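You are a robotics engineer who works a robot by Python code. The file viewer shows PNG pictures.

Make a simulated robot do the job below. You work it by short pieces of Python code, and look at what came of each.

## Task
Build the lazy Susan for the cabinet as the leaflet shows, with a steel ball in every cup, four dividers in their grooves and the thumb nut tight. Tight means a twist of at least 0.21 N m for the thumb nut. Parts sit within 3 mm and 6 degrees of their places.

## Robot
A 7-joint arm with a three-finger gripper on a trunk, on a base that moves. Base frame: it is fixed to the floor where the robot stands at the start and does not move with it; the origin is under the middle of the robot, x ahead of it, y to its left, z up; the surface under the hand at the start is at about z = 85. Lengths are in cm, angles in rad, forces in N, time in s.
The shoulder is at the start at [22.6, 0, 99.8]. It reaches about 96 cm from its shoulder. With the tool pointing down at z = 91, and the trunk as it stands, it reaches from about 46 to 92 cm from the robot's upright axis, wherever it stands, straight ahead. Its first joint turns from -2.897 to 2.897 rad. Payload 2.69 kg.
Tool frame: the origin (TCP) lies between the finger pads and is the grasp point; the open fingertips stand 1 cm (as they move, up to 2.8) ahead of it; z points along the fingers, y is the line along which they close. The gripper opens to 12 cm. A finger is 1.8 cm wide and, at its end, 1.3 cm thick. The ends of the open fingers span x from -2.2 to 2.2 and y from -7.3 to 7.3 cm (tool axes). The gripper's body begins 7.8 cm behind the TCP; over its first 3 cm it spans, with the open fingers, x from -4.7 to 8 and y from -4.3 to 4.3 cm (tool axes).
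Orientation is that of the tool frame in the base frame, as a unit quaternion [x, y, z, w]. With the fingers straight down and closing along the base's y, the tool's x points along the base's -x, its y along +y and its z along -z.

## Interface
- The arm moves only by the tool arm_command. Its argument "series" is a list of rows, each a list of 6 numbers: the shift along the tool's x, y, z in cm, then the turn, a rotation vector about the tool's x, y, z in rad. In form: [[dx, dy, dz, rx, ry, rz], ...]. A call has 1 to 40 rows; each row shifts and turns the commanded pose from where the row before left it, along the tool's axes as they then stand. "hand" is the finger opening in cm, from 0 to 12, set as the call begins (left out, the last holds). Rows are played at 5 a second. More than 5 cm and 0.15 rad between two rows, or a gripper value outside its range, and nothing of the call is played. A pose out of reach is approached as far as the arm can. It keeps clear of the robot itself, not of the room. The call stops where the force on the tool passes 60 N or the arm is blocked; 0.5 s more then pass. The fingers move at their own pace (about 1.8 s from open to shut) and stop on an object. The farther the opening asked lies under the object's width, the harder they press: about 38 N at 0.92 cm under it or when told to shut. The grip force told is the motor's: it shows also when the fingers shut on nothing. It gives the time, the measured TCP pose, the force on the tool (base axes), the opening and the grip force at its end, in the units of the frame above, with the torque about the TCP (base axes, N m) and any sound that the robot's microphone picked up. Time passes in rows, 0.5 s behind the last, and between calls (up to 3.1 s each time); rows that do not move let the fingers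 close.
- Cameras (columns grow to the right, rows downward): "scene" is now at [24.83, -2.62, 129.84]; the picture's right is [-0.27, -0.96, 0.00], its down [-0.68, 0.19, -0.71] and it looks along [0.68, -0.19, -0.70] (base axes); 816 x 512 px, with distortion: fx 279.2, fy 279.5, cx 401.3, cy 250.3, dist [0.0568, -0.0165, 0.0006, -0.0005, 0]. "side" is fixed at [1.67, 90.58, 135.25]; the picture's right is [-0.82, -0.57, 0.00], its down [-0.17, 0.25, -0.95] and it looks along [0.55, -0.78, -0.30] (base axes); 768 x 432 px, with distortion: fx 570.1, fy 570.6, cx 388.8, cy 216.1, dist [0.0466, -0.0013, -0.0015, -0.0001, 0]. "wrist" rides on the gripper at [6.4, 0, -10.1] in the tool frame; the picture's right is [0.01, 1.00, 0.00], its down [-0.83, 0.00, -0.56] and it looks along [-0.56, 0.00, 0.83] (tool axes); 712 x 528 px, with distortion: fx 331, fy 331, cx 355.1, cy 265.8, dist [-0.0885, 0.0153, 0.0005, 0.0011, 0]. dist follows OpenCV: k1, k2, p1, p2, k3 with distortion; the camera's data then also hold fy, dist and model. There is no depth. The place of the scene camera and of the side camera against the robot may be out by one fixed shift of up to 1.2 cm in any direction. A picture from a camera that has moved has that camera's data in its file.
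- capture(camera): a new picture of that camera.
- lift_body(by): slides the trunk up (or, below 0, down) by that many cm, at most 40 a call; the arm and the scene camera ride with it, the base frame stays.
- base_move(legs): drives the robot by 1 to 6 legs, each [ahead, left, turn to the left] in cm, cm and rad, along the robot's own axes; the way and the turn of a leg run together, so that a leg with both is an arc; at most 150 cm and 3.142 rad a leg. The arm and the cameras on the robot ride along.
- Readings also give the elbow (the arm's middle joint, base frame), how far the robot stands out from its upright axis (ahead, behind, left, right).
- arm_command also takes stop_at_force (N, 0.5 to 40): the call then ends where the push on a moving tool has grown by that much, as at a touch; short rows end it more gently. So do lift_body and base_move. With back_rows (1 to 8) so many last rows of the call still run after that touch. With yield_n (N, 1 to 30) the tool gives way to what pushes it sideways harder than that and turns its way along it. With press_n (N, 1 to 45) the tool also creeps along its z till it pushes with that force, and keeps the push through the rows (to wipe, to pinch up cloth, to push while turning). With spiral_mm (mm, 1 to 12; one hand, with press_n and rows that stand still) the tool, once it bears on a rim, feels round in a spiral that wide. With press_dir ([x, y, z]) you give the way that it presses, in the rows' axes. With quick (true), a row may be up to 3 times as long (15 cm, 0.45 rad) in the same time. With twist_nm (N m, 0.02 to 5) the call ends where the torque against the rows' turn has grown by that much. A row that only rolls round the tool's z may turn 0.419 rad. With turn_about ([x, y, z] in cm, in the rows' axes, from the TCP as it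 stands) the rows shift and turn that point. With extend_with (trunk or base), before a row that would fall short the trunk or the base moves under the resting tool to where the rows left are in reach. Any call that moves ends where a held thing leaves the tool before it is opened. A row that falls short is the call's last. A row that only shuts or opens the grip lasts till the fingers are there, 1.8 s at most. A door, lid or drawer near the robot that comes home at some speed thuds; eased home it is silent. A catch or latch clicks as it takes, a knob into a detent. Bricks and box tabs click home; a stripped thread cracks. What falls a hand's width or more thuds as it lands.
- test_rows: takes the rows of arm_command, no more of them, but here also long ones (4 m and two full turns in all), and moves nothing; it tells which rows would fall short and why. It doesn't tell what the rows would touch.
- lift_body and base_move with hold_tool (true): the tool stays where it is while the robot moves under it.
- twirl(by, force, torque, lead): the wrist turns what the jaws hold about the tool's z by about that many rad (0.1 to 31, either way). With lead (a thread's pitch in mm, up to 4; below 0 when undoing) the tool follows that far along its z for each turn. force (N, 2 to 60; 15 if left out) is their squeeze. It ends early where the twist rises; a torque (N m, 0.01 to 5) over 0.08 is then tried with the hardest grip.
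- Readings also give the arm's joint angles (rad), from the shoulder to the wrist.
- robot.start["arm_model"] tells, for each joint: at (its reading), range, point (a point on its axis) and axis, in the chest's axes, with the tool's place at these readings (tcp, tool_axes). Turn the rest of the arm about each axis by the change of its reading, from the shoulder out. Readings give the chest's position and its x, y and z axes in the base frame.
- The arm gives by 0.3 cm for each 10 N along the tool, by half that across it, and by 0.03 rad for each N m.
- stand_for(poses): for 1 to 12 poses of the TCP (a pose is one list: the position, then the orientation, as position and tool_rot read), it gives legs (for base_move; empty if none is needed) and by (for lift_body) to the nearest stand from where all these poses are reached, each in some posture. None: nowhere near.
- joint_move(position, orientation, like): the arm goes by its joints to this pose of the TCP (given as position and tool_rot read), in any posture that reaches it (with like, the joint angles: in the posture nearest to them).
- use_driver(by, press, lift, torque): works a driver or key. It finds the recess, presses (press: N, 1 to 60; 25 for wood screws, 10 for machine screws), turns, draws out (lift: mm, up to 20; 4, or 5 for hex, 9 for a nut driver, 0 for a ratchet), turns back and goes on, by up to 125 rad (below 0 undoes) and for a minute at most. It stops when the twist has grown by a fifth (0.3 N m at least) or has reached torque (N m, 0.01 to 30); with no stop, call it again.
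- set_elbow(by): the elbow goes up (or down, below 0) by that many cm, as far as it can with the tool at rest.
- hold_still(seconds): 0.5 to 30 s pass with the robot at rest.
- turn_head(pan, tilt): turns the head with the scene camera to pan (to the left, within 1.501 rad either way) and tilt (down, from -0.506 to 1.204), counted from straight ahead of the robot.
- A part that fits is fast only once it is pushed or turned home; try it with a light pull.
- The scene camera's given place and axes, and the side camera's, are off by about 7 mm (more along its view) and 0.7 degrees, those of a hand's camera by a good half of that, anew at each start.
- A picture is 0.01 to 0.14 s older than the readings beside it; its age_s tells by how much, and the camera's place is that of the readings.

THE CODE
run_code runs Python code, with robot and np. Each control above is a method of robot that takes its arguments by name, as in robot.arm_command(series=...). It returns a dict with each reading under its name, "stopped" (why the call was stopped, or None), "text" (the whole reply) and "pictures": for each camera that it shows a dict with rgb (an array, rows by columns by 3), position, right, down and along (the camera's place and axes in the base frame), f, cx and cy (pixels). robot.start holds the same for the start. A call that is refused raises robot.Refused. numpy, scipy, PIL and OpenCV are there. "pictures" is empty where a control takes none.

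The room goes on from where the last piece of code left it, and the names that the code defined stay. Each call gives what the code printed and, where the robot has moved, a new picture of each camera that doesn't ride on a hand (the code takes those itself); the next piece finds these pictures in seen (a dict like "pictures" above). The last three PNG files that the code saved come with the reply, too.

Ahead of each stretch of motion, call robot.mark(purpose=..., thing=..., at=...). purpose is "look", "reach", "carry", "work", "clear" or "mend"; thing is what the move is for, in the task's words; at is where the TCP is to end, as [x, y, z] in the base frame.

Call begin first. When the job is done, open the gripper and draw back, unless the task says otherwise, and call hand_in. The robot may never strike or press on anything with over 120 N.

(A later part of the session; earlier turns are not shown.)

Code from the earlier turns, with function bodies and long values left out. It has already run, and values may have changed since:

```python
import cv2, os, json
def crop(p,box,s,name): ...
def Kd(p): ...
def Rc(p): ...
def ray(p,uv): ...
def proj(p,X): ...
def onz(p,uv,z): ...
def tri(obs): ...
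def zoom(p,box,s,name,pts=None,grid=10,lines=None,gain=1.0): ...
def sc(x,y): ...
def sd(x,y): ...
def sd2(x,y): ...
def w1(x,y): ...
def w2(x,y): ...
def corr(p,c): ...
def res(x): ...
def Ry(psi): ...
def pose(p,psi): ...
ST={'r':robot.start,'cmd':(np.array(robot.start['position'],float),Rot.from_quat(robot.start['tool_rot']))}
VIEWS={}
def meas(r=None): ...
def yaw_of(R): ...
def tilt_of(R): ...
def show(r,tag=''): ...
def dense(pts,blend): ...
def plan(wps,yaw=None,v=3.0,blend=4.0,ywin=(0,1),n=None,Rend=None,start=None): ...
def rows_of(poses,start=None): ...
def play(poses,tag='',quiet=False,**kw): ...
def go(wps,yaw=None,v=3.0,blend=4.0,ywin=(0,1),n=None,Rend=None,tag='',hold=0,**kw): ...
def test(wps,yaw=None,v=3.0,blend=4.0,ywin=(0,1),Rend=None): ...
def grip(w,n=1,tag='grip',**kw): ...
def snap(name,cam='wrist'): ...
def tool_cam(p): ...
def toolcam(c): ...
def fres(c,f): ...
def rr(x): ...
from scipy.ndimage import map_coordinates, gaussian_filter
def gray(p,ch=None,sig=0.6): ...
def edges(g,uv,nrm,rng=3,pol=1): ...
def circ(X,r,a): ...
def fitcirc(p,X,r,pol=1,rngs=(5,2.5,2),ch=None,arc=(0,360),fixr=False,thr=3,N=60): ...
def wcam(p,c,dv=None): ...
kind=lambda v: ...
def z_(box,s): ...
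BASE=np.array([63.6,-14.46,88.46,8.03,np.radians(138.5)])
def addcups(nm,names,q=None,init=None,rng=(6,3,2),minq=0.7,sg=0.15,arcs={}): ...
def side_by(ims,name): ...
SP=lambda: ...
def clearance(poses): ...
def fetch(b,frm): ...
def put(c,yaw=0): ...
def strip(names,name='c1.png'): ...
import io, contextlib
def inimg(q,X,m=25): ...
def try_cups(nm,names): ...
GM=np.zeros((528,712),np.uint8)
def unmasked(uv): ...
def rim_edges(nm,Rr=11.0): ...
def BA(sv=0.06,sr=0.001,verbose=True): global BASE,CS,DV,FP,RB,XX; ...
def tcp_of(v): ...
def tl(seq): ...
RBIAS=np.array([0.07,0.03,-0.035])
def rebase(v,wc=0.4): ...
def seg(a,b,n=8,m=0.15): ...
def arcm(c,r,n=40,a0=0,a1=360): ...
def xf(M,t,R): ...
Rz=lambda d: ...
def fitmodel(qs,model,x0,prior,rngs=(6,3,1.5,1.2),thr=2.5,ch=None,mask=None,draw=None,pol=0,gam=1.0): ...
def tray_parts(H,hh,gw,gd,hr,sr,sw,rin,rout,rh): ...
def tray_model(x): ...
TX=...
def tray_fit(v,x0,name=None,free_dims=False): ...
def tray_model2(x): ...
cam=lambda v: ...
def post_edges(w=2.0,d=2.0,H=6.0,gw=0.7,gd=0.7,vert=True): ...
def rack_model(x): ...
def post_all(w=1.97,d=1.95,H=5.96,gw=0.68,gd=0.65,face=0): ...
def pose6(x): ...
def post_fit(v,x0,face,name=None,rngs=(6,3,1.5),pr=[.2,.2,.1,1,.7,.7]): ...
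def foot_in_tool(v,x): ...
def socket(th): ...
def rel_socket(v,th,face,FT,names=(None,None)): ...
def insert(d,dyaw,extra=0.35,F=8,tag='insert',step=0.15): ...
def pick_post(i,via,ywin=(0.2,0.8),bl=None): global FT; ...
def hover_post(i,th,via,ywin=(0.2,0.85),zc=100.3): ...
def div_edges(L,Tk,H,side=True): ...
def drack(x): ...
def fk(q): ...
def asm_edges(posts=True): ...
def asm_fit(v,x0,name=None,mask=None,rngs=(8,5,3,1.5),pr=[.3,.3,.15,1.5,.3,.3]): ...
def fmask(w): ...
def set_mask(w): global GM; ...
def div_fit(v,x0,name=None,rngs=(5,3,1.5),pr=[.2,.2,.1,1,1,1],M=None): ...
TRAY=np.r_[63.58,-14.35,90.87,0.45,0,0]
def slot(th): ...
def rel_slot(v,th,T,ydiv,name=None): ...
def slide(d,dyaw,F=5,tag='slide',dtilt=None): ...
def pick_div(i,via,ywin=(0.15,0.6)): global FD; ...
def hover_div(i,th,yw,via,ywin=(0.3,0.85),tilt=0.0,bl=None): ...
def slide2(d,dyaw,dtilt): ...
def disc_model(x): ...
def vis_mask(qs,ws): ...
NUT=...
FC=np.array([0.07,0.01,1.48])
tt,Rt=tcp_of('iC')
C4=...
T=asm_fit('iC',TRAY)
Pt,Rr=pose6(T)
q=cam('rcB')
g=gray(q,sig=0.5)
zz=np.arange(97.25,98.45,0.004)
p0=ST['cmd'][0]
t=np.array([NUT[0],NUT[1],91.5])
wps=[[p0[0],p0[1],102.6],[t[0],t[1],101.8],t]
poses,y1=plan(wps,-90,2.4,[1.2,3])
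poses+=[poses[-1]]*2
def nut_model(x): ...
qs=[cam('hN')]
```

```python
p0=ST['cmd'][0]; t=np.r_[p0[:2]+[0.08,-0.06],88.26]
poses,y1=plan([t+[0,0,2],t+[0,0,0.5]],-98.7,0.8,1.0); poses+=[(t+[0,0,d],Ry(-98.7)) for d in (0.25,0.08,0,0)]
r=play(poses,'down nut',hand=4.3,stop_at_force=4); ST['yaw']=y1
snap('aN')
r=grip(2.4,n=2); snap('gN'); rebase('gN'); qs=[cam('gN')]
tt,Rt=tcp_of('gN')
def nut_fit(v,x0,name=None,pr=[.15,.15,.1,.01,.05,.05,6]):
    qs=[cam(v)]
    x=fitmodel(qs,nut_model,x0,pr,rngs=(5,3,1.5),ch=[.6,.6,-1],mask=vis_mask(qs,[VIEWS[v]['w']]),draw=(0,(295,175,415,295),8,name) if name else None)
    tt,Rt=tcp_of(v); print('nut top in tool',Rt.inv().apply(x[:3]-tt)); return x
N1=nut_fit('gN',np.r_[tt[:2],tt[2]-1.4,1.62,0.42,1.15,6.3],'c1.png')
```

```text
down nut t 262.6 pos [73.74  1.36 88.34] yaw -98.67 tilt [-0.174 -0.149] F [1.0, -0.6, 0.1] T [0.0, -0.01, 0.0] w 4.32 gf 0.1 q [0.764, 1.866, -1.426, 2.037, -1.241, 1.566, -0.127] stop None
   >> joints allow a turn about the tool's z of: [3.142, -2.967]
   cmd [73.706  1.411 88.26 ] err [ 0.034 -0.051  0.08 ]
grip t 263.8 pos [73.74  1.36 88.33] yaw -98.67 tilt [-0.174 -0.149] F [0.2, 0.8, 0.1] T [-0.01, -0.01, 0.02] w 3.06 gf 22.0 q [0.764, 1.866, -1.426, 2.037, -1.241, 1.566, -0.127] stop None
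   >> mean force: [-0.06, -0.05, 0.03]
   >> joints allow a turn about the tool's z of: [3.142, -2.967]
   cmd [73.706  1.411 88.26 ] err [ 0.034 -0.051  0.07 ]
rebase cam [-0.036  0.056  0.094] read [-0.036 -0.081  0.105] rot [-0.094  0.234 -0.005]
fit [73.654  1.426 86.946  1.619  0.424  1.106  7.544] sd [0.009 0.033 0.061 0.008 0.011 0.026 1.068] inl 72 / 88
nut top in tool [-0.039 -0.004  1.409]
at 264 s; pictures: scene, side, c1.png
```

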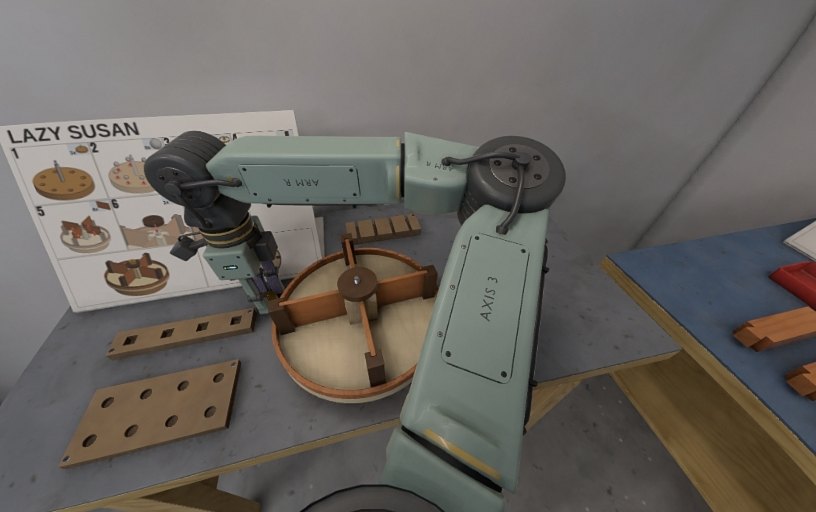

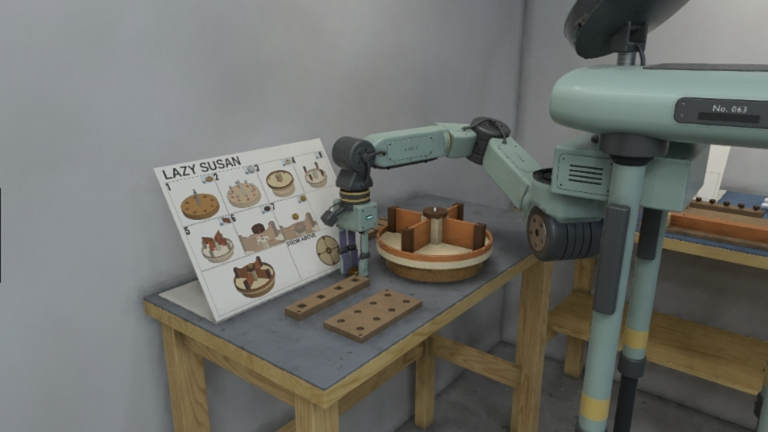

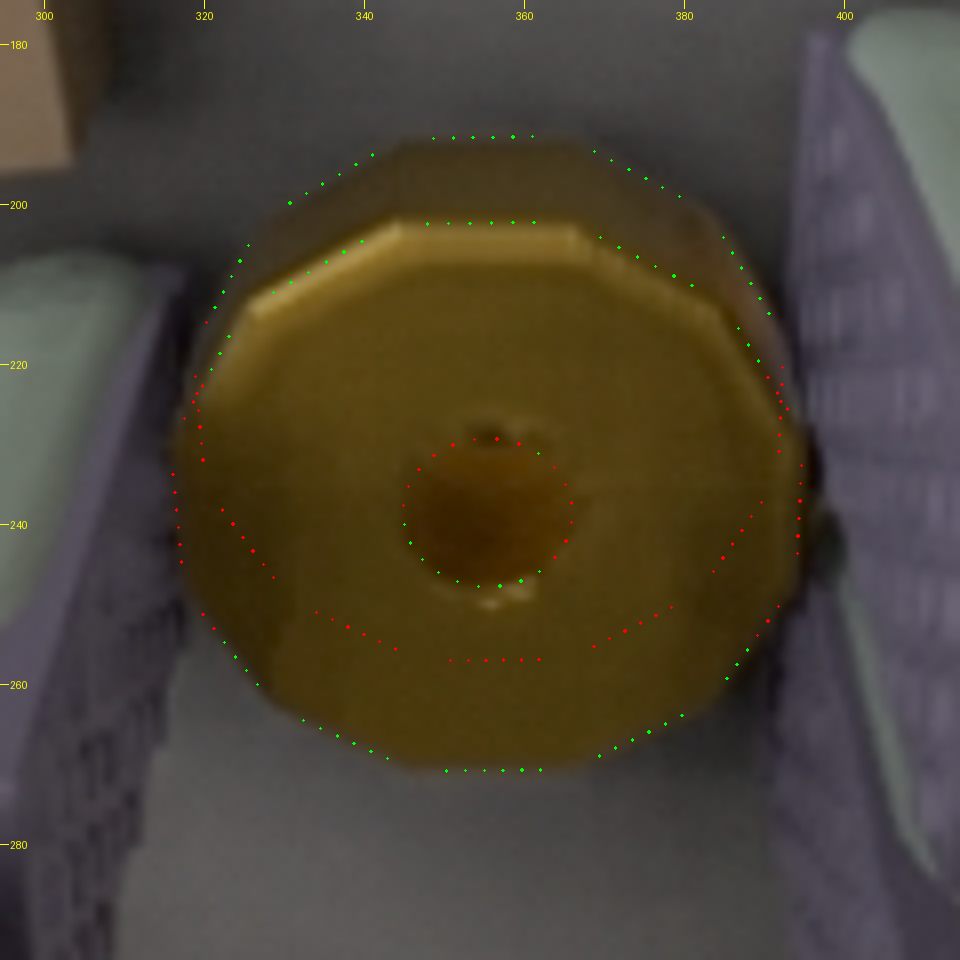

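```python
FN=np.array([-0.03,0.0,1.41]); p0=ST['cmd'][0]; YN=15
t=np.r_[np.array([63.55,-14.36])-Ry(YN).apply(FN)[:2],101.9]
wps=[[p0[0],p0[1],103.3],[t[0],t[1],103.3],t]
poses,y1=plan(wps,YN,2.6,[4,1.3],(0.12,0.9)); poses+=[poses[-1]]*3
print([(np.round(p,1).tolist()) for p,_ in poses[4:]]); print(robot.test_rows(series=rows_of(poses))['text'])
robot.mark(purpose='carry',thing='thumb nut',at=[t[0],t[1],101.3])
r=play(poses,'nut over spindle'); ST['yaw']=y1; snap('sN'); rebase('sN')
tt,Rt=tcp_of('sN'); qs=[cam('sN')]
N2=nut_fit('sN',np.r_[tt+Rt.apply(FN),1.6,0.42,1.15,yaw_of(Rt)+15],None,pr=[.1,.1,.03,.02,.05,.05,4])
def capmask(j,uv,M): 
    m=vis_mask(qs,[3.06])(j,uv,M); m[72:96]=False; return m&(np.hypot(uv[:,0]-355.5,uv[:,1]-231)>44)
set_mask(3.06); cv2.circle(GM,(356,215),68,1,-1)
T=asm_fit('sN',TRAY,'c1.png'); Pt,Rr=pose6(T); ht=Pt+Rr.apply([0,0,TX[4]]); print('hub top',ht)
C5=fitmodel(qs,disc_model,np.r_[ht+[0,0,1.25],2.75,0.415,1.0],[.2,.2,.1,.003,.003,.01],rngs=(5,3,1.5),gam=1.5,mask=capmask,draw=(0,(270,130,440,310),6,'c2.png'))
print('cap - nut',C5[:3]-N2[:3],'hub - nut',ht-N2[:3])
```

```text
[[73.7, 1.4, 96.4], [73.7, 1.4, 98.1], [73.7, 1.4, 99.9], [73.4, 1.0, 101.5], [72.8, 0.1, 102.8], [71.9, -1.3, 103.3], [71.0, -2.7, 103.3], [70.1, -4.2, 103.3], [69.2, -5.6, 103.3], [68.2, -7.1, 103.3], [67.3, -8.5, 103.3], [66.4, -9.9, 103.3], [65.4, -11.4, 103.3], [64.4, -13.0, 103.3], [63.6, -14.3, 102.5], [63.5, -14.4, 101.9], [63.5, -14.4, 101.9], [63.5, -14.4, 101.9], [63.5, -14.4, 101.9]]
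every row is in reach
nut over spindle t 268.6 pos [ 63.6  -14.42 101.77] yaw 14.93 tilt [ 0.356 -0.069] F [0.6, -0.7, -0.5] T [-0.02, -0.02, -0.02] w 3.06 gf 22.7 q [1.306, 1.869, -0.93, 2.189, -0.935, 1.868, -2.321] stop None
   >> mean force: [0.17, -0.13, -0.98]
   >> joints allow a turn about the tool's z of: [0.524, -0.698]
   cmd [ 63.521 -14.368 101.9  ] err [ 0.079 -0.052 -0.13 ]
rebase cam [-0.021 -0.129  0.113] read [ 0.009 -0.082 -0.095] rot [-0.188 -0.353 -0.18 ]
fit [ 63.544 -14.483 100.606   1.616   0.44    1.132  30.296] sd [0.017 0.005 0.03  0.007 0.004 0.016 0.871] inl 85 / 100
nut top in tool [-0.039  0.008  1.407]
fit [ 63.669 -14.496  91.034   0.771   0.279  -0.037] sd [0.006 0.008 0.008 0.051 0.086 0.053] inl 108 / 146
hub top [ 63.665 -14.525  96.994]
fit [ 63.441 -14.552  98.48    2.75    0.415   1.   ] sd [0.019 0.006 0.08  0.003 0.003 0.01 ] inl 38 / 40
cap - nut [-0.103 -0.069 -2.126] hub - nut [ 0.121 -0.042 -3.612]
at 269 s; pictures: scene, side, c1.png, c2.png
```

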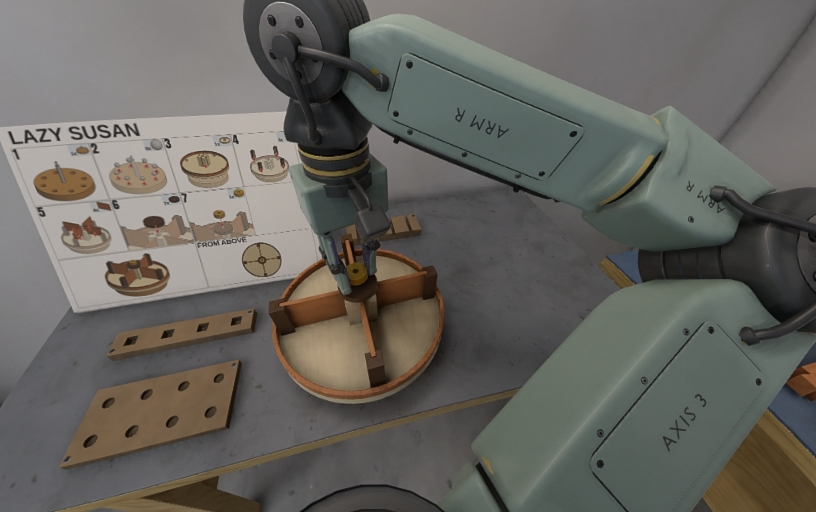

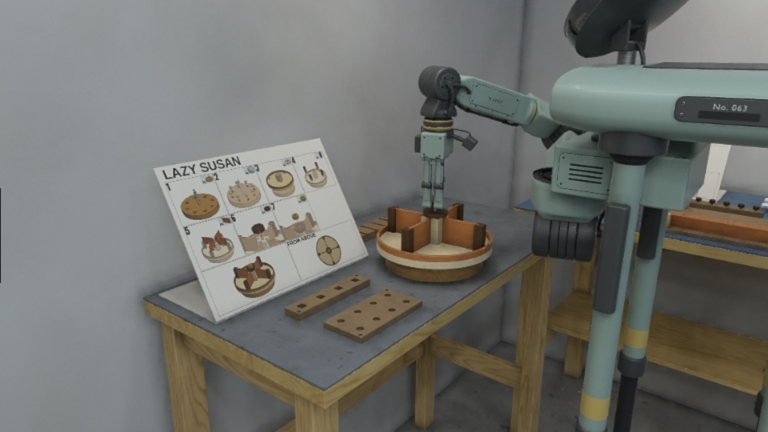

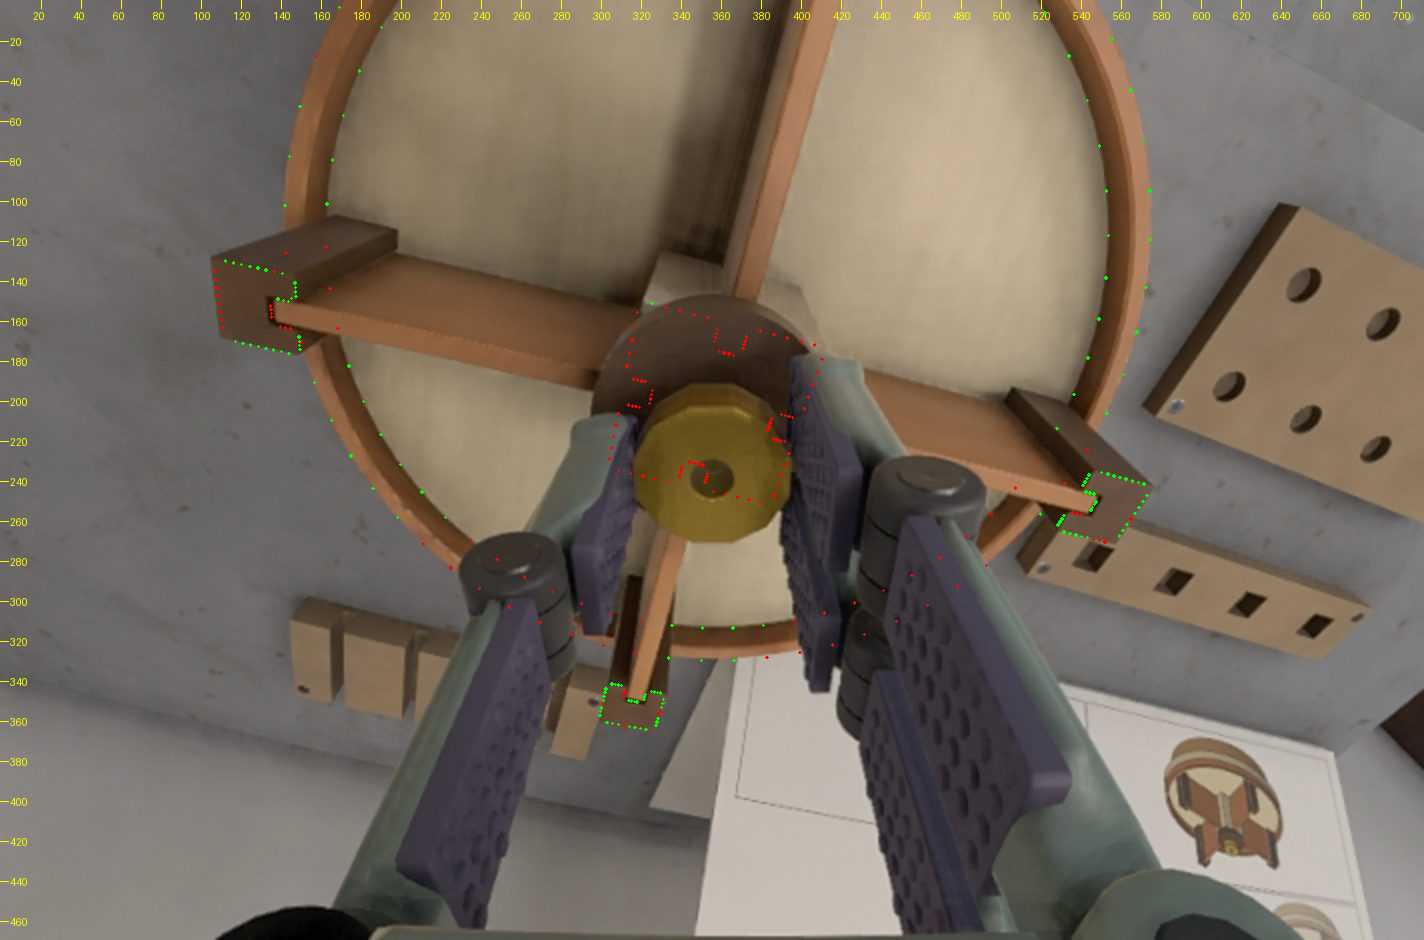

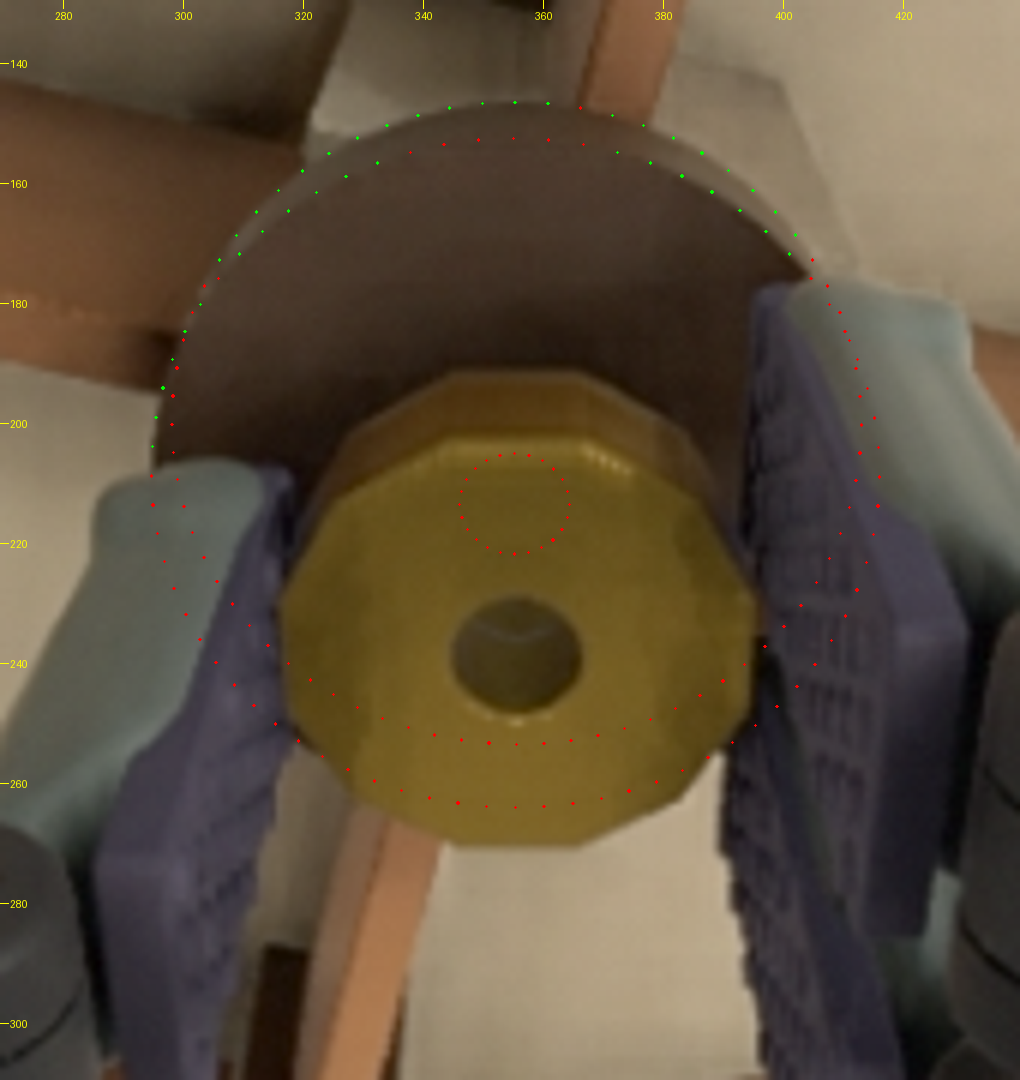

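```python
p0,Rn=ST['cmd']; print(p0); xy=p0[:2]+[-0.025,-0.045]; Rv=Ry(yaw_of(Rn))
robot.mark(purpose='work',thing='thumb nut',at=[xy[0],xy[1],100.9])
r=play([(np.r_[xy,p0[2]-z],Rv) for z in np.arange(0.04,1.0,0.07)],'nut down',stop_at_force=3)
if r['stopped']: ST['cmd']=(np.r_[xy,meas(r)[0][2]-RBIAS[2]],Rv)
snap('iN'); tt,Rt=tcp_of('iN'); qs=[cam('iN')]
N2=nut_fit('iN',np.r_[tt+Rt.apply(FN),1.616,0.42,1.15,yaw_of(Rt)+15],None,pr=[.1,.1,.1,.003,.05,.05,4])
C5=fitmodel(qs,disc_model,np.r_[tt[:2],tt[2]-3.1,2.75,0.415,1.0],[.2,.2,.3,.003,.003,.01],rngs=(5,3,1.5),gam=1.5,mask=capmask,draw=(0,(270,130,440,310),6,'c2.png'))
print('cap - nut',C5[:3]-N2[:3],tt)
```

```text
[ 63.516 -14.432 101.912]
nut down t 270.2 pos [ 63.64 -14.48 101.58] yaw 15.40 tilt [-0.129  0.098] F [0.5, -0.1, -0.9] T [0.02, 0.0, -0.01] w 3.06 gf 22.8 q [1.3, 1.864, -0.937, 2.187, -0.937, 1.871, -2.328] stop stopped in row 6: the force on the tool changed by as much as was asked; the commanded pose now lies on the row's line, as far along as the tool got
   >> joints allow a turn about the tool's z of: [0.524, -0.698]
   >> stopped in row 6: the force on the tool changed by as much as was asked; the commanded pose now lies on the row's line, as far along as the tool got
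   cmd [ 63.64 -14.48 101.58] err [0. 0. 0.]
fit [ 63.569 -14.387 100.345   1.616   0.436   1.144  30.777] sd [0.018 0.006 0.037 0.003 0.004 0.016 0.828] inl 82 / 93
nut top in tool [-0.019  0.008  1.358]
fit [ 63.431 -14.459  98.45    2.75    0.415   1.   ] sd [0.019 0.006 0.086 0.003 0.003 0.01 ] inl 35 / 37
cap - nut [-0.139 -0.071 -1.895] [ 63.558 -14.401 101.703]
at 270 s; pictures: scene, side, c2.png
```

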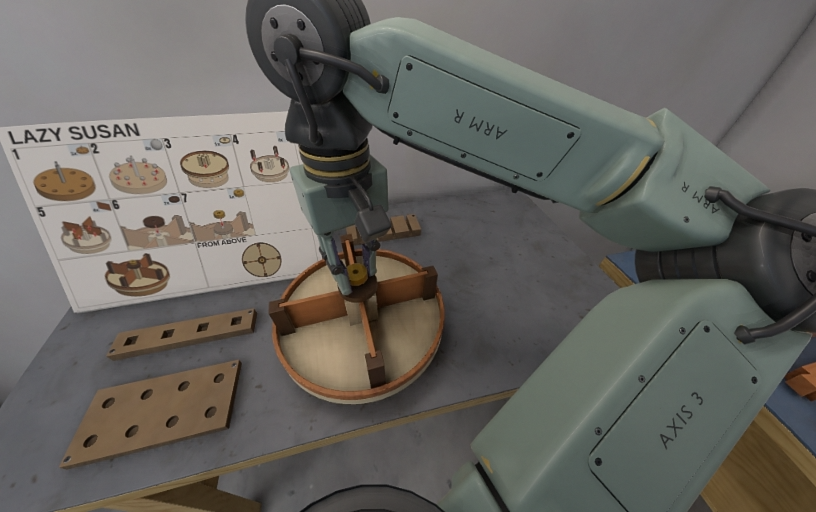

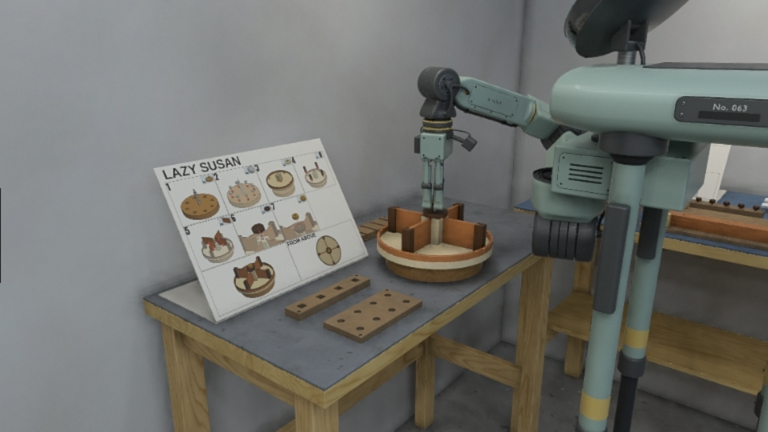

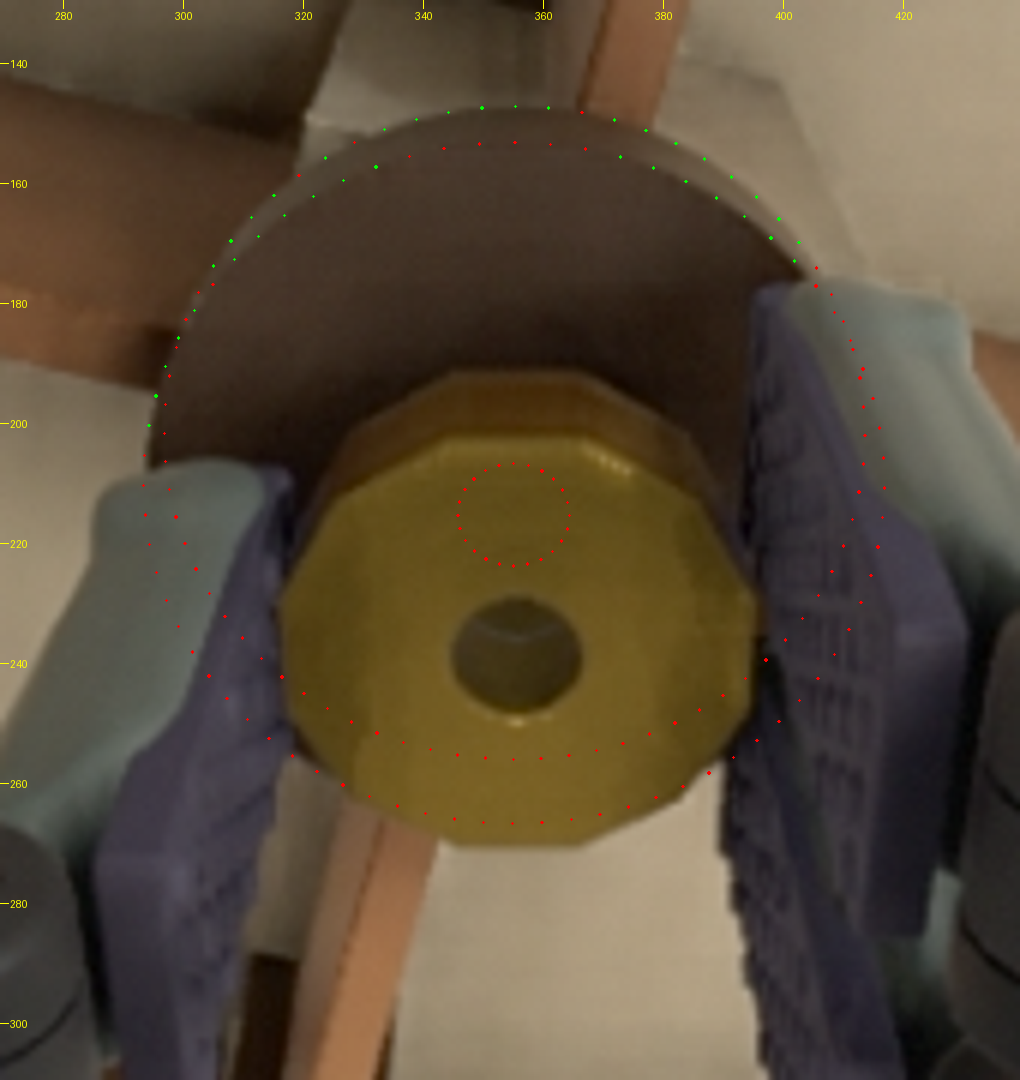

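```python
def div_tops():
    L=[]
    for k in range(4): L.append(xf(np.r_[seg([3.2,-.295,5.98],[10,-.295,5.98],12,0),seg([3.2,.295,5.98],[10,.295,5.98],12,0)],0,Rz(90*k)))
    return np.concatenate(L)
hub,hole,sock,rin,rout=tray_parts(*TX[4:])
def hubside():
    h=TX[5]; return np.concatenate([xf(np.r_[seg([h,-h,0],[h,-.4,0],6),seg([h,.4,0],[h,h,0],6)],0,Rz(90*k)) for k in range(4)])
AE2=np.r_[asm_edges(),div_tops(),arcm([0,0,0],TX[11],120),arcm([0,0,TX[13]],TX[12],120)]
for v,w,cc,rr_ in [('rC',6.6,(356,227),72),('iN',3.06,(356,215),68),('sN',3.06,(356,215),68)]:
    set_mask(w); cv2.circle(GM,cc,rr_,1,-1); tt,Rt=tcp_of(v); q=cam(v); qs=[q]
    best=[]
    for z0 in (96.85,97.0,97.15):
        with contextlib.redirect_stdout(io.StringIO()):
            T=fitmodel([q],lambda x:xf(AE2,*pose6(x)),np.r_[tt[:2]+[0,0],z0-5.96,0.6,0,0],[.3,.3,.2,1,.4,.4],rngs=(6,4,2.5,1.5),gam=1.3,mask=lambda j,uv,M:unmasked(uv),draw=(0,(0,0,712,470),2,'c1.png') if v=='iN' else None)
        Pt,Rr=pose6(T); print(v,'hub top in tool',Rt.inv().apply(Pt+Rr.apply([0,0,TX[4]])-tt),'tilt',T[3:])
    if v=='rC':
        C=fitmodel(qs,lambda x:np.r_[disc_model(np.r_[x[:3],2.75,.415,1.0])[np.r_[0:72,96:168]],arcm(x[:3]+[0,0,x[3]],x[4],24)],np.r_[tt+Rt.apply(FC),0.7,0.29],[.2,.2,.2,.2,.05],rngs=(3,2,1.5),gam=1.5,mask=lambda j,uv,M:np.r_[np.ones(72,bool),(np.sum(np.c_[M[72:144,4],-M[72:144,3]]*(q['position'][:2]-M[72:144,:2]),1)>.5),np.ones(24,bool)],draw=(0,(270,130,440,310),6,'c2.png'))
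        print('cap in tool',Rt.inv().apply(C[:3]-tt))
```

```text
rC hub top in tool [-0.011  0.036  3.044] tilt [ 0.67   0.046 -0.007]
rC hub top in tool [-0.011  0.036  3.044] tilt [ 0.67   0.046 -0.007]
rC hub top in tool [-0.011  0.036  3.044] tilt [ 0.67   0.046 -0.007]
fit [ 63.412 -14.377  98.254   0.72    0.298] sd [0.003 0.005 0.009 0.013 0.006] inl 104 / 111
cap in tool [0.063 0.007 1.532]
iN hub top in tool [-0.042  0.042  4.87 ] tilt [ 0.215 -0.149  0.067]
iN hub top in tool [-0.041  0.042  4.87 ] tilt [ 0.216 -0.146  0.067]
iN hub top in tool [-0.041  0.042  4.87 ] tilt [ 0.216 -0.146  0.067]
sN hub top in tool [-0.121  0.059  5.061] tilt [ 0.408 -0.277 -0.036]
sN hub top in tool [-0.121  0.059  5.061] tilt [ 0.408 -0.277 -0.036]
sN hub top in tool [-0.121  0.059  5.061] tilt [ 0.408 -0.277 -0.036]
at 270 s; pictures: c2.png, c1.png
```

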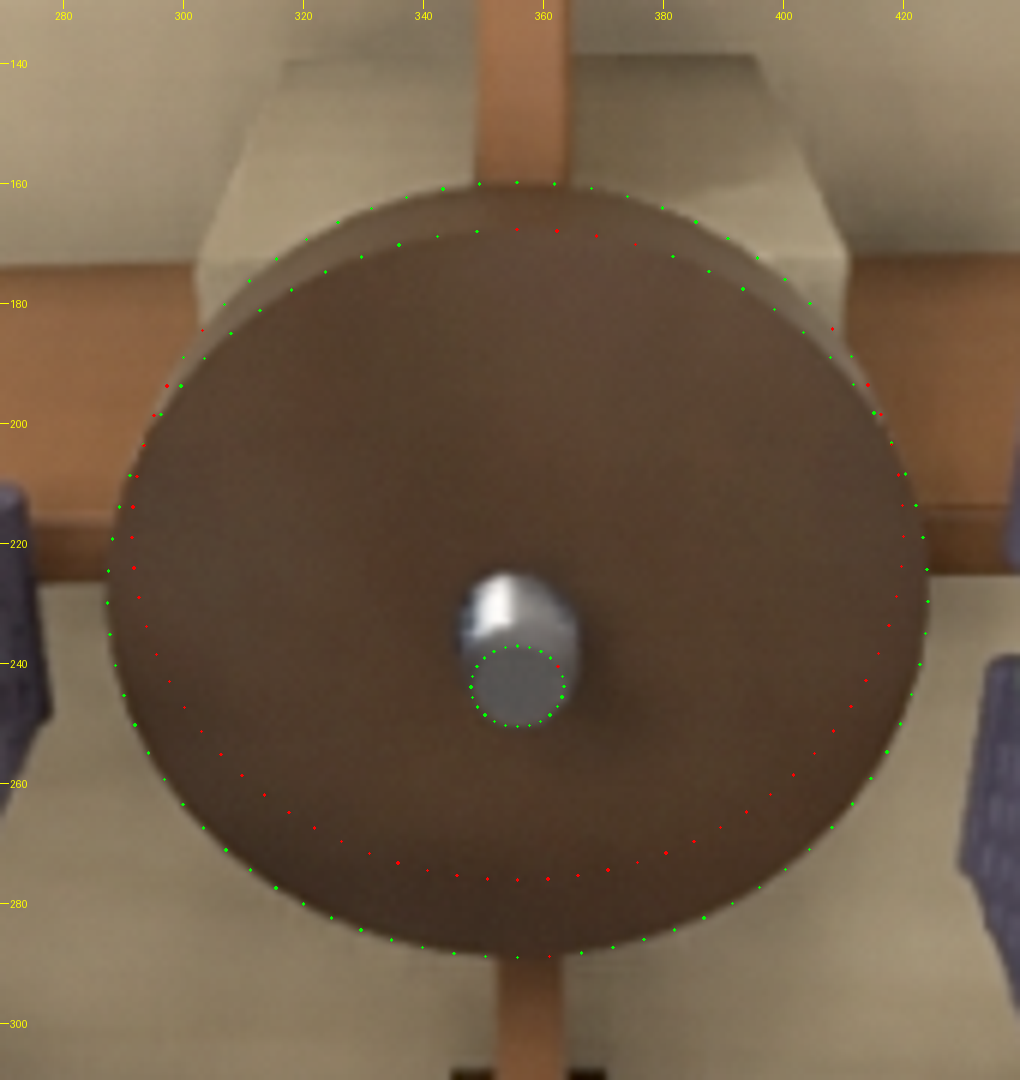

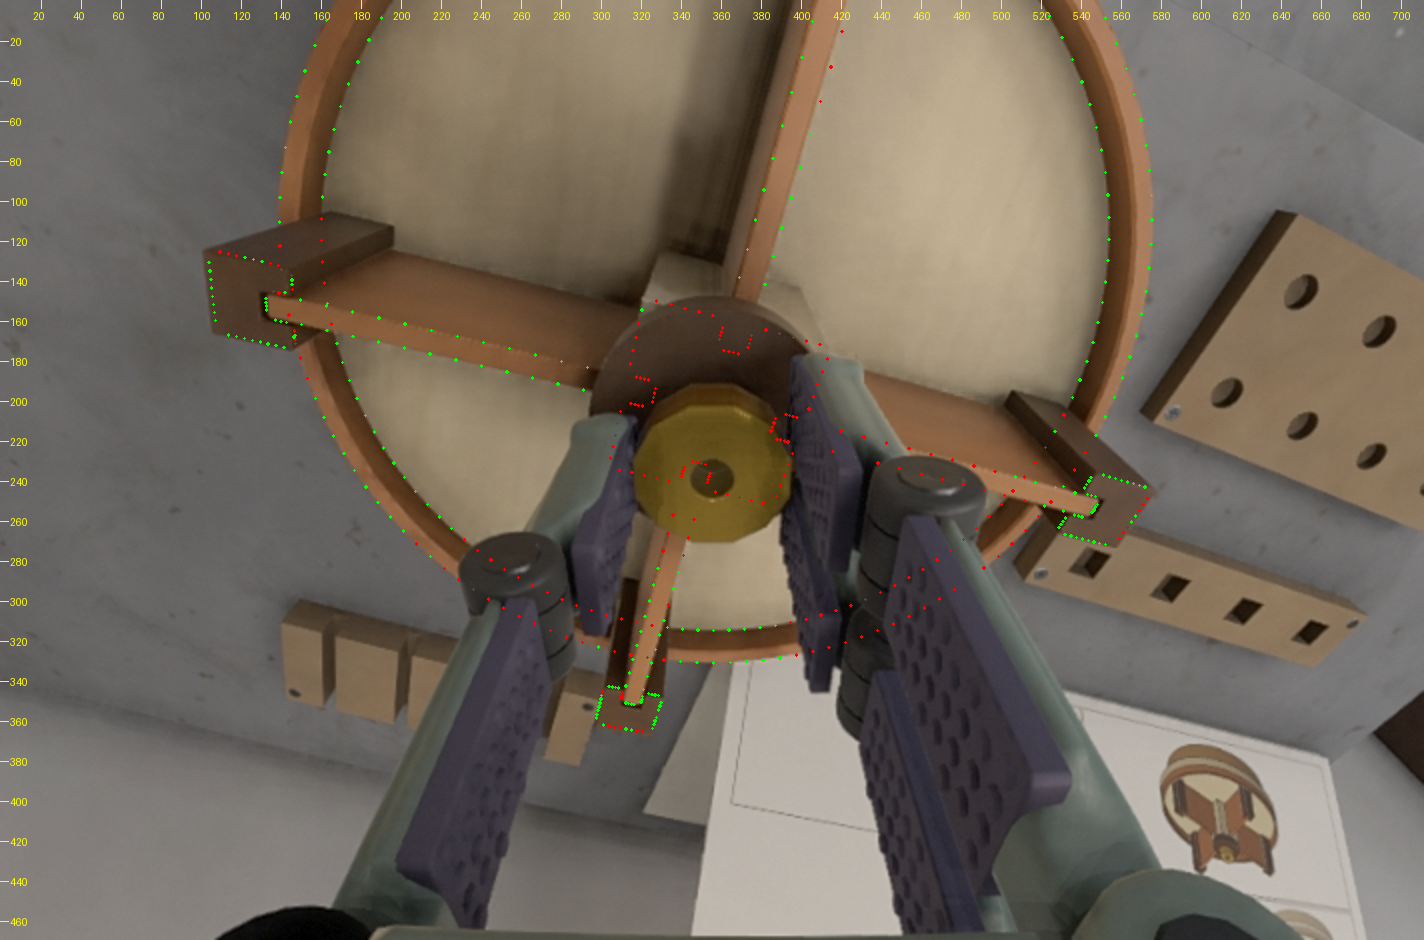

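```python
rows=[[0.04,-0.02,0.05,0,0,0.05],[0,0,0,0,0,0.15]]+[[0,0,0,0,0,0.28]]*15+[[0,0,0,0,0,0.15],[0,0,0,0,0,0.05]]+[[0]*6]*2
print(robot.test_rows(series=rows)['text'])
robot.mark(purpose='work',thing='thumb nut',at=[63.55,-14.4,101.0])
r=robot.arm_command(series=rows,press_n=4,twist_nm=0.15); ST['r']=r; show(r,'first turn'); ST['cmd']=meas(r); ST['yaw']=15-264
snap('tN1'); tt,Rt=tcp_of('tN1'); print(tt,yaw_of(Rt))
def nut_state(v,name='c2.png',w=3.06,z0=3.4):
    global qs
    tt,Rt=tcp_of(v); qs=[cam(v)]
    def cm(j,uv,M):
        m=vis_mask(qs,[VIEWS[v]['w']])(j,uv,M); m[72:96]=False; return m&(np.hypot(uv[:,0]-355.5,uv[:,1]-231)>46)
    C=fitmodel(qs,disc_model,np.r_[tt+Rt.apply([0,0,z0]),2.8,0.42,1.02],[.2,.2,.3,.003,.003,.01],rngs=(5,3,1.5),gam=1.5,mask=cm,draw=(0,(270,130,440,310),6,name))
    set_mask(VIEWS[v]['w']); cv2.circle(GM,(356,215),70,1,-1)
    T=fitmodel(qs,lambda x:xf(AE2,*pose6(x)),np.r_[tt[:2],90.9,0.5,0,0],[.3,.3,.2,3,.4,.4],rngs=(8,6,4,2.5,1.5),gam=1.3,mask=lambda j,uv,M:unmasked(uv))
    Pt,Rr=pose6(T); print('cap top in tool',Rt.inv().apply(C[:3]-tt),'hub top in tool',Rt.inv().apply(Pt+Rr.apply([0,0,TX[4]])-tt))
nut_state('tN1')
```

```text
every row is in reach
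first turn t 271.9 pos [ 63.66 -14.51 101.31] yaw -35.02 tilt [0.069 0.218] F [0.0, -0.4, -0.3] T [0.0, -0.02, -0.03] w 3.06 gf 22.4 q [1.414, 2.007, -0.99, 2.192, -0.874, 1.726, -1.562] stop stopped in row 6: the arm was blocked (arm near the robot's body); the commanded pose is now the measured one
   >> joints allow a turn about the tool's z of: [0.0, -1.571]
   >> stops so far: 1
   >> stopped in row 6: the arm was blocked (arm near the robot's body); the commanded pose is now the measured one
[ 63.525 -14.403 101.378] -35.161258106906345
fit [ 63.498 -14.428  98.02    2.8     0.42    1.018] sd [0.013 0.014 0.074 0.003 0.003 0.01 ] inl 43 / 44
fit [ 63.51  -14.387  90.761   0.214   0.034   0.144] sd [0.006 0.005 0.005 0.054 0.042 0.041] inl 213 / 235
cap top in tool [ 0.002 -0.041  3.358] hub top in tool [-0.001  0.003  4.658]
at 272 s; pictures: scene, side, c2.png
```

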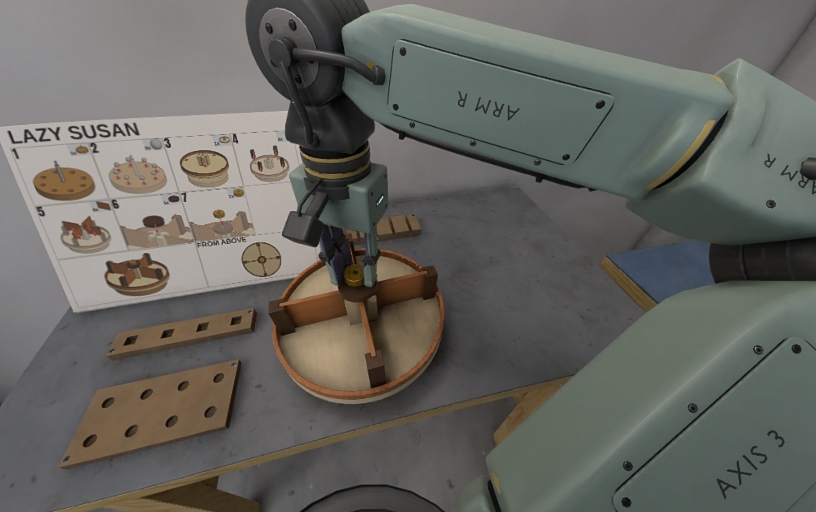

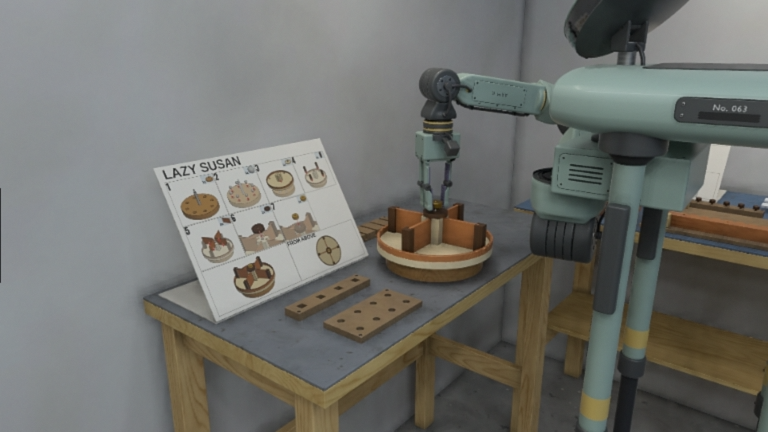

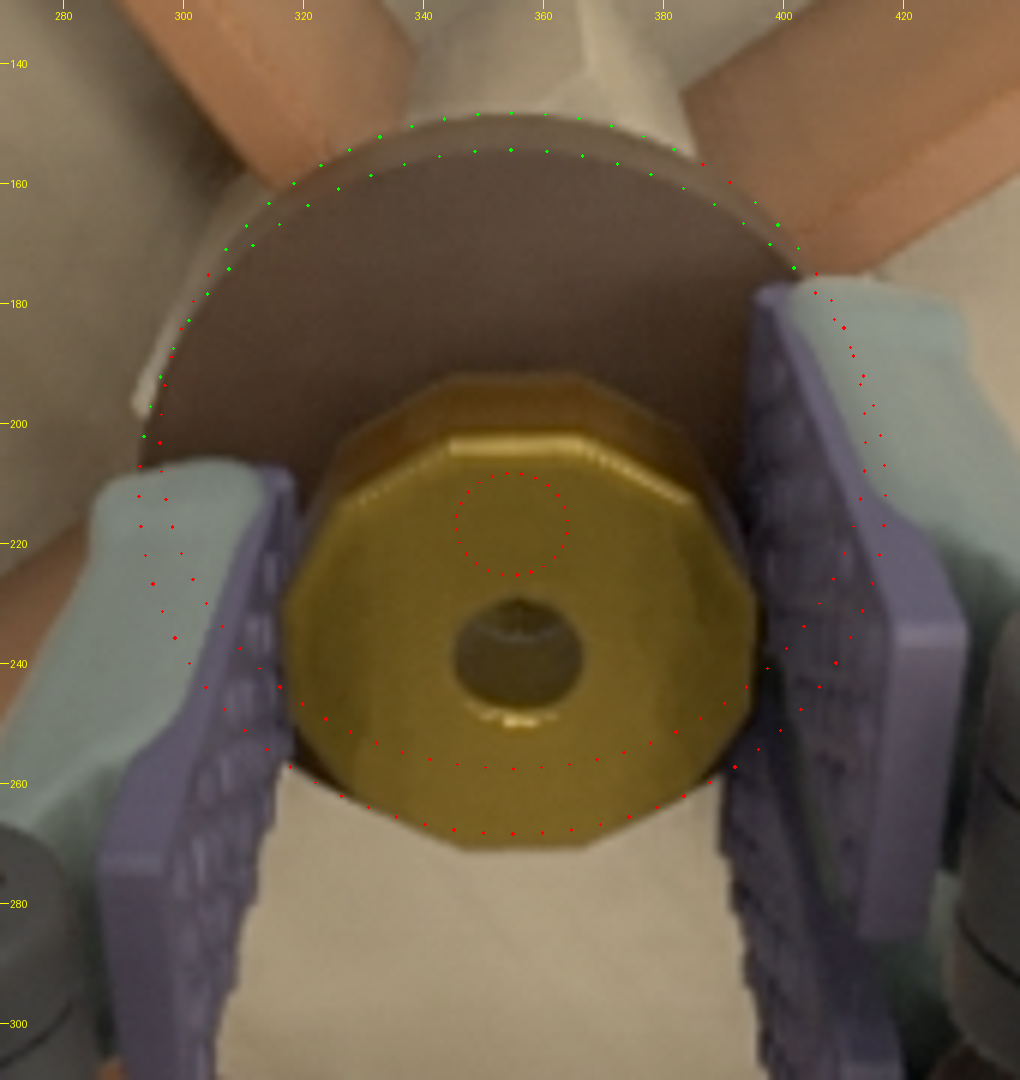

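```python
ST['yaw']=-35
print(ST['r']['elbow'])
r0=robot.hold_still(seconds=0.6); print([l for l in r0['text'].split('\n') if 'force' in l])
r=robot.arm_command(series=[[0,0,-0.06,0,0,0],[0,0,-0.06,0,0,0],[0,0,-0.04,0,0,0]]+[[0]*6]*4); ST['r']=r; show(r,'light pull'); ST['cmd']=meas(r)
snap('tN2'); nut_state('tN2')
```

```text
[41.51, -41.68, 117.1]
['wrist_force: [-0.1, -0.1, 0.4]', 'mean force: [-0.06, -0.1, 0.07]', 'grip_force: 23.2']
light pull t 274.0 pos [ 63.66 -14.51 101.31] yaw -35.17 tilt [0.104 0.328] F [-0.6, 0.0, -3.6] T [0.08, -0.02, 0.02] w 3.06 gf 21.9 q [1.414, 2.005, -0.988, 2.192, -0.874, 1.726, -1.56] stop None
   >> mean force: [-0.28, -0.08, -3.18]
   >> joints allow a turn about the tool's z of: [0.0, -1.571]
   >> stops so far: 1
fit [ 63.493 -14.43   98.016   2.8     0.42    1.017] sd [0.013 0.014 0.072 0.003 0.003 0.011] inl 43 / 44
fit [ 63.517 -14.388  90.755   0.271  -0.023   0.176] sd [0.006 0.005 0.004 0.055 0.042 0.044] inl 203 / 226
cap top in tool [ 0.003 -0.044  3.362] hub top in tool [-0.009  0.014  4.663]
at 274 s; pictures: scene, side, c2.png
```

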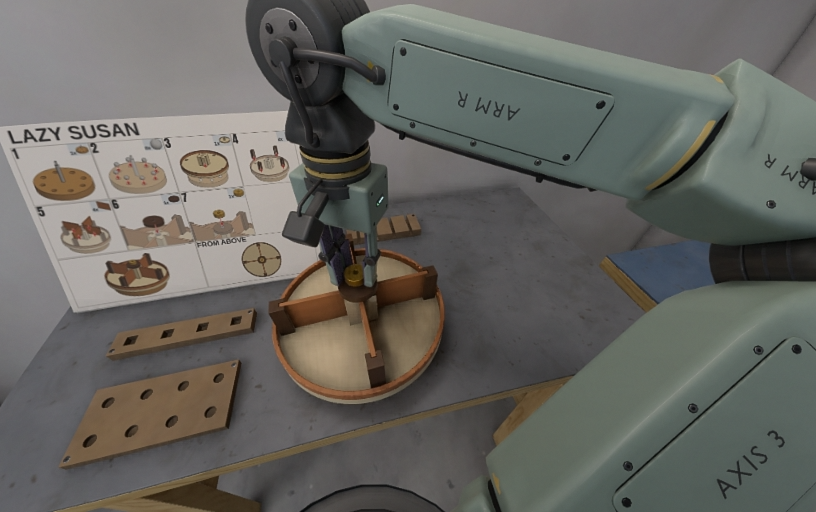

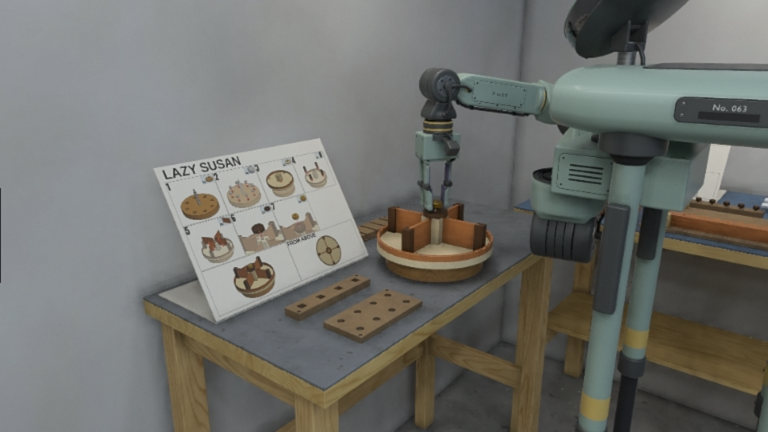

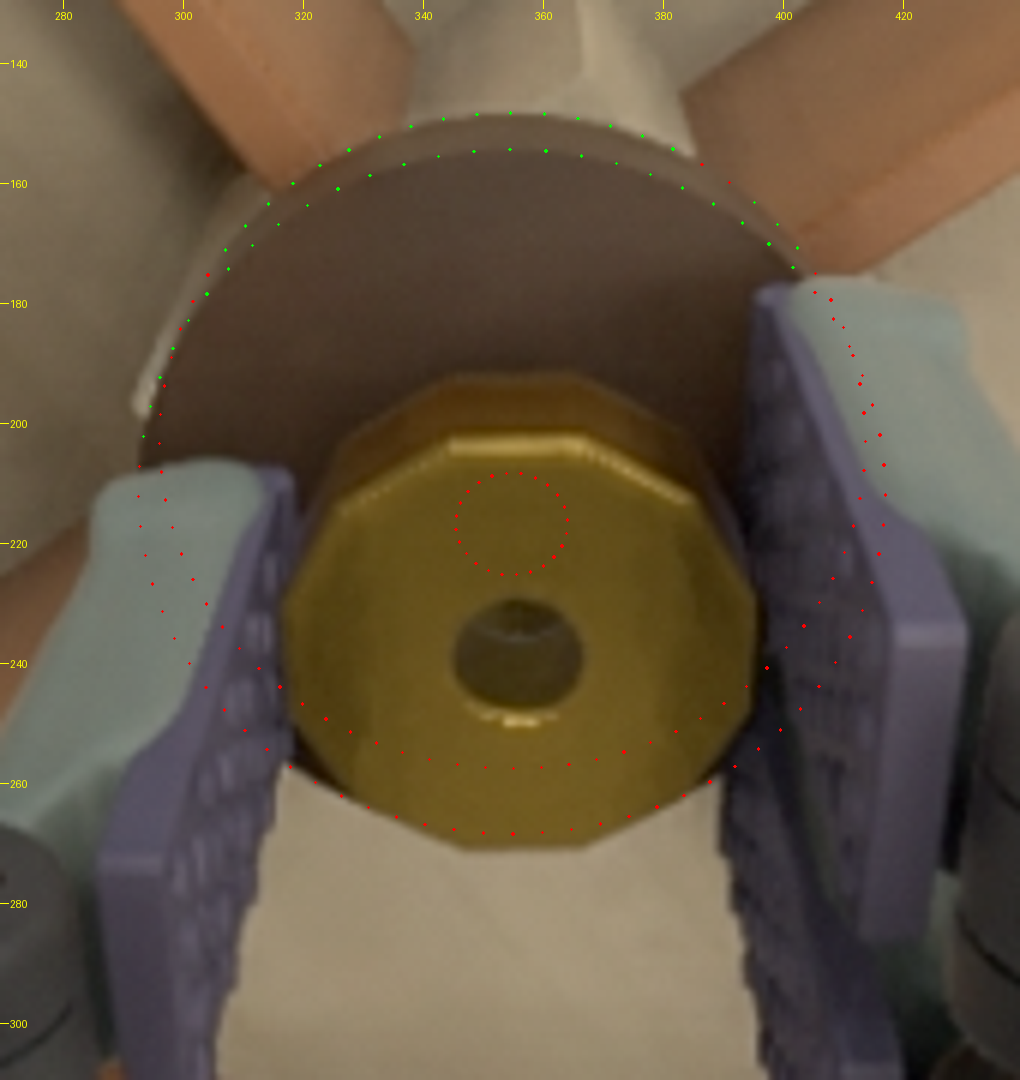

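```python
robot.mark(purpose='work', thing='thumb nut', at=[63.66,-14.51,100.8])
r = robot.arm_command(series=[[0,0,0.16,0,0,0]])
print(r['text'])
r = robot.twirl(by=30, force=18, torque=0.3, lead=1.25)
print(r['text'])
ST['r']=r; ST['cmd']=meas(r)
v = robot.capture(camera='wrist')
from PIL import Image
Image.fromarray(v['pictures']['wrist']['rgb']).save('c1.png')
```

```text
clock: 274.4
position: [63.66, -14.51, 101.31]
tool_rot: [0.302, 0.953, 0.003, 0.0]
wrist_force: [-0.6, 0.5, -0.6]
torque: [0.02, 0.02, -0.01]
grip_width: 3.06
grip_force: 22.8
joint angles: [1.414, 2.007, -0.988, 2.192, -0.874, 1.726, -1.56]
elbow: [41.51, -41.68, 117.1]
joints allow a turn about the tool's z of: [0.0, -1.571]
trunk travel left (down, up): [-57.7, 3.6]
robot x, y, heading: [11.28, -10.85, -0.002]
stands out: [57.7, 30.6, 30.6, 38.4]
chest position: [23.61, -10.93, 100.05]
chest axes: [[1.0, -0.0017, -0.0001], [0.0017, 1.0, 0.0], [0.0001, 0.0, 1.0]]
head pan, tilt: [-0.276, 0.78]
stops so far: 1
clock: 337.2
position: [63.65, -14.45, 101.27]
tool_rot: [0.136, 0.991, -0.004, 0.004]
wrist_force: [-0.1, 0.1, 1.1]
mean force: [0.67, -0.43, 0.23]
torque: [0.0, -0.03, 0.02]
grip_width: 4.71
grip_force: 0.0
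joint angles: [1.29, 1.848, -0.932, 2.201, -0.955, 1.883, -1.77]
elbow: [45.73, -42.69, 111.82]
trunk travel left (down, up): [-57.8, 3.5]
robot x, y, heading: [11.28, -10.85, -0.002]
stands out: [57.5, 30.6, 30.6, 38.6]
chest position: [23.6, -10.93, 100.09]
chest axes: [[1.0, -0.0017, 0.0], [0.0017, 1.0, 0.0], [0.0, 0.0, 1.0]]
head pan, tilt: [-0.276, 0.78]
stops so far: 1
fingers rolled: 6.458
strokes: 8
at 337 s; pictures: scene, side, c1.png
```

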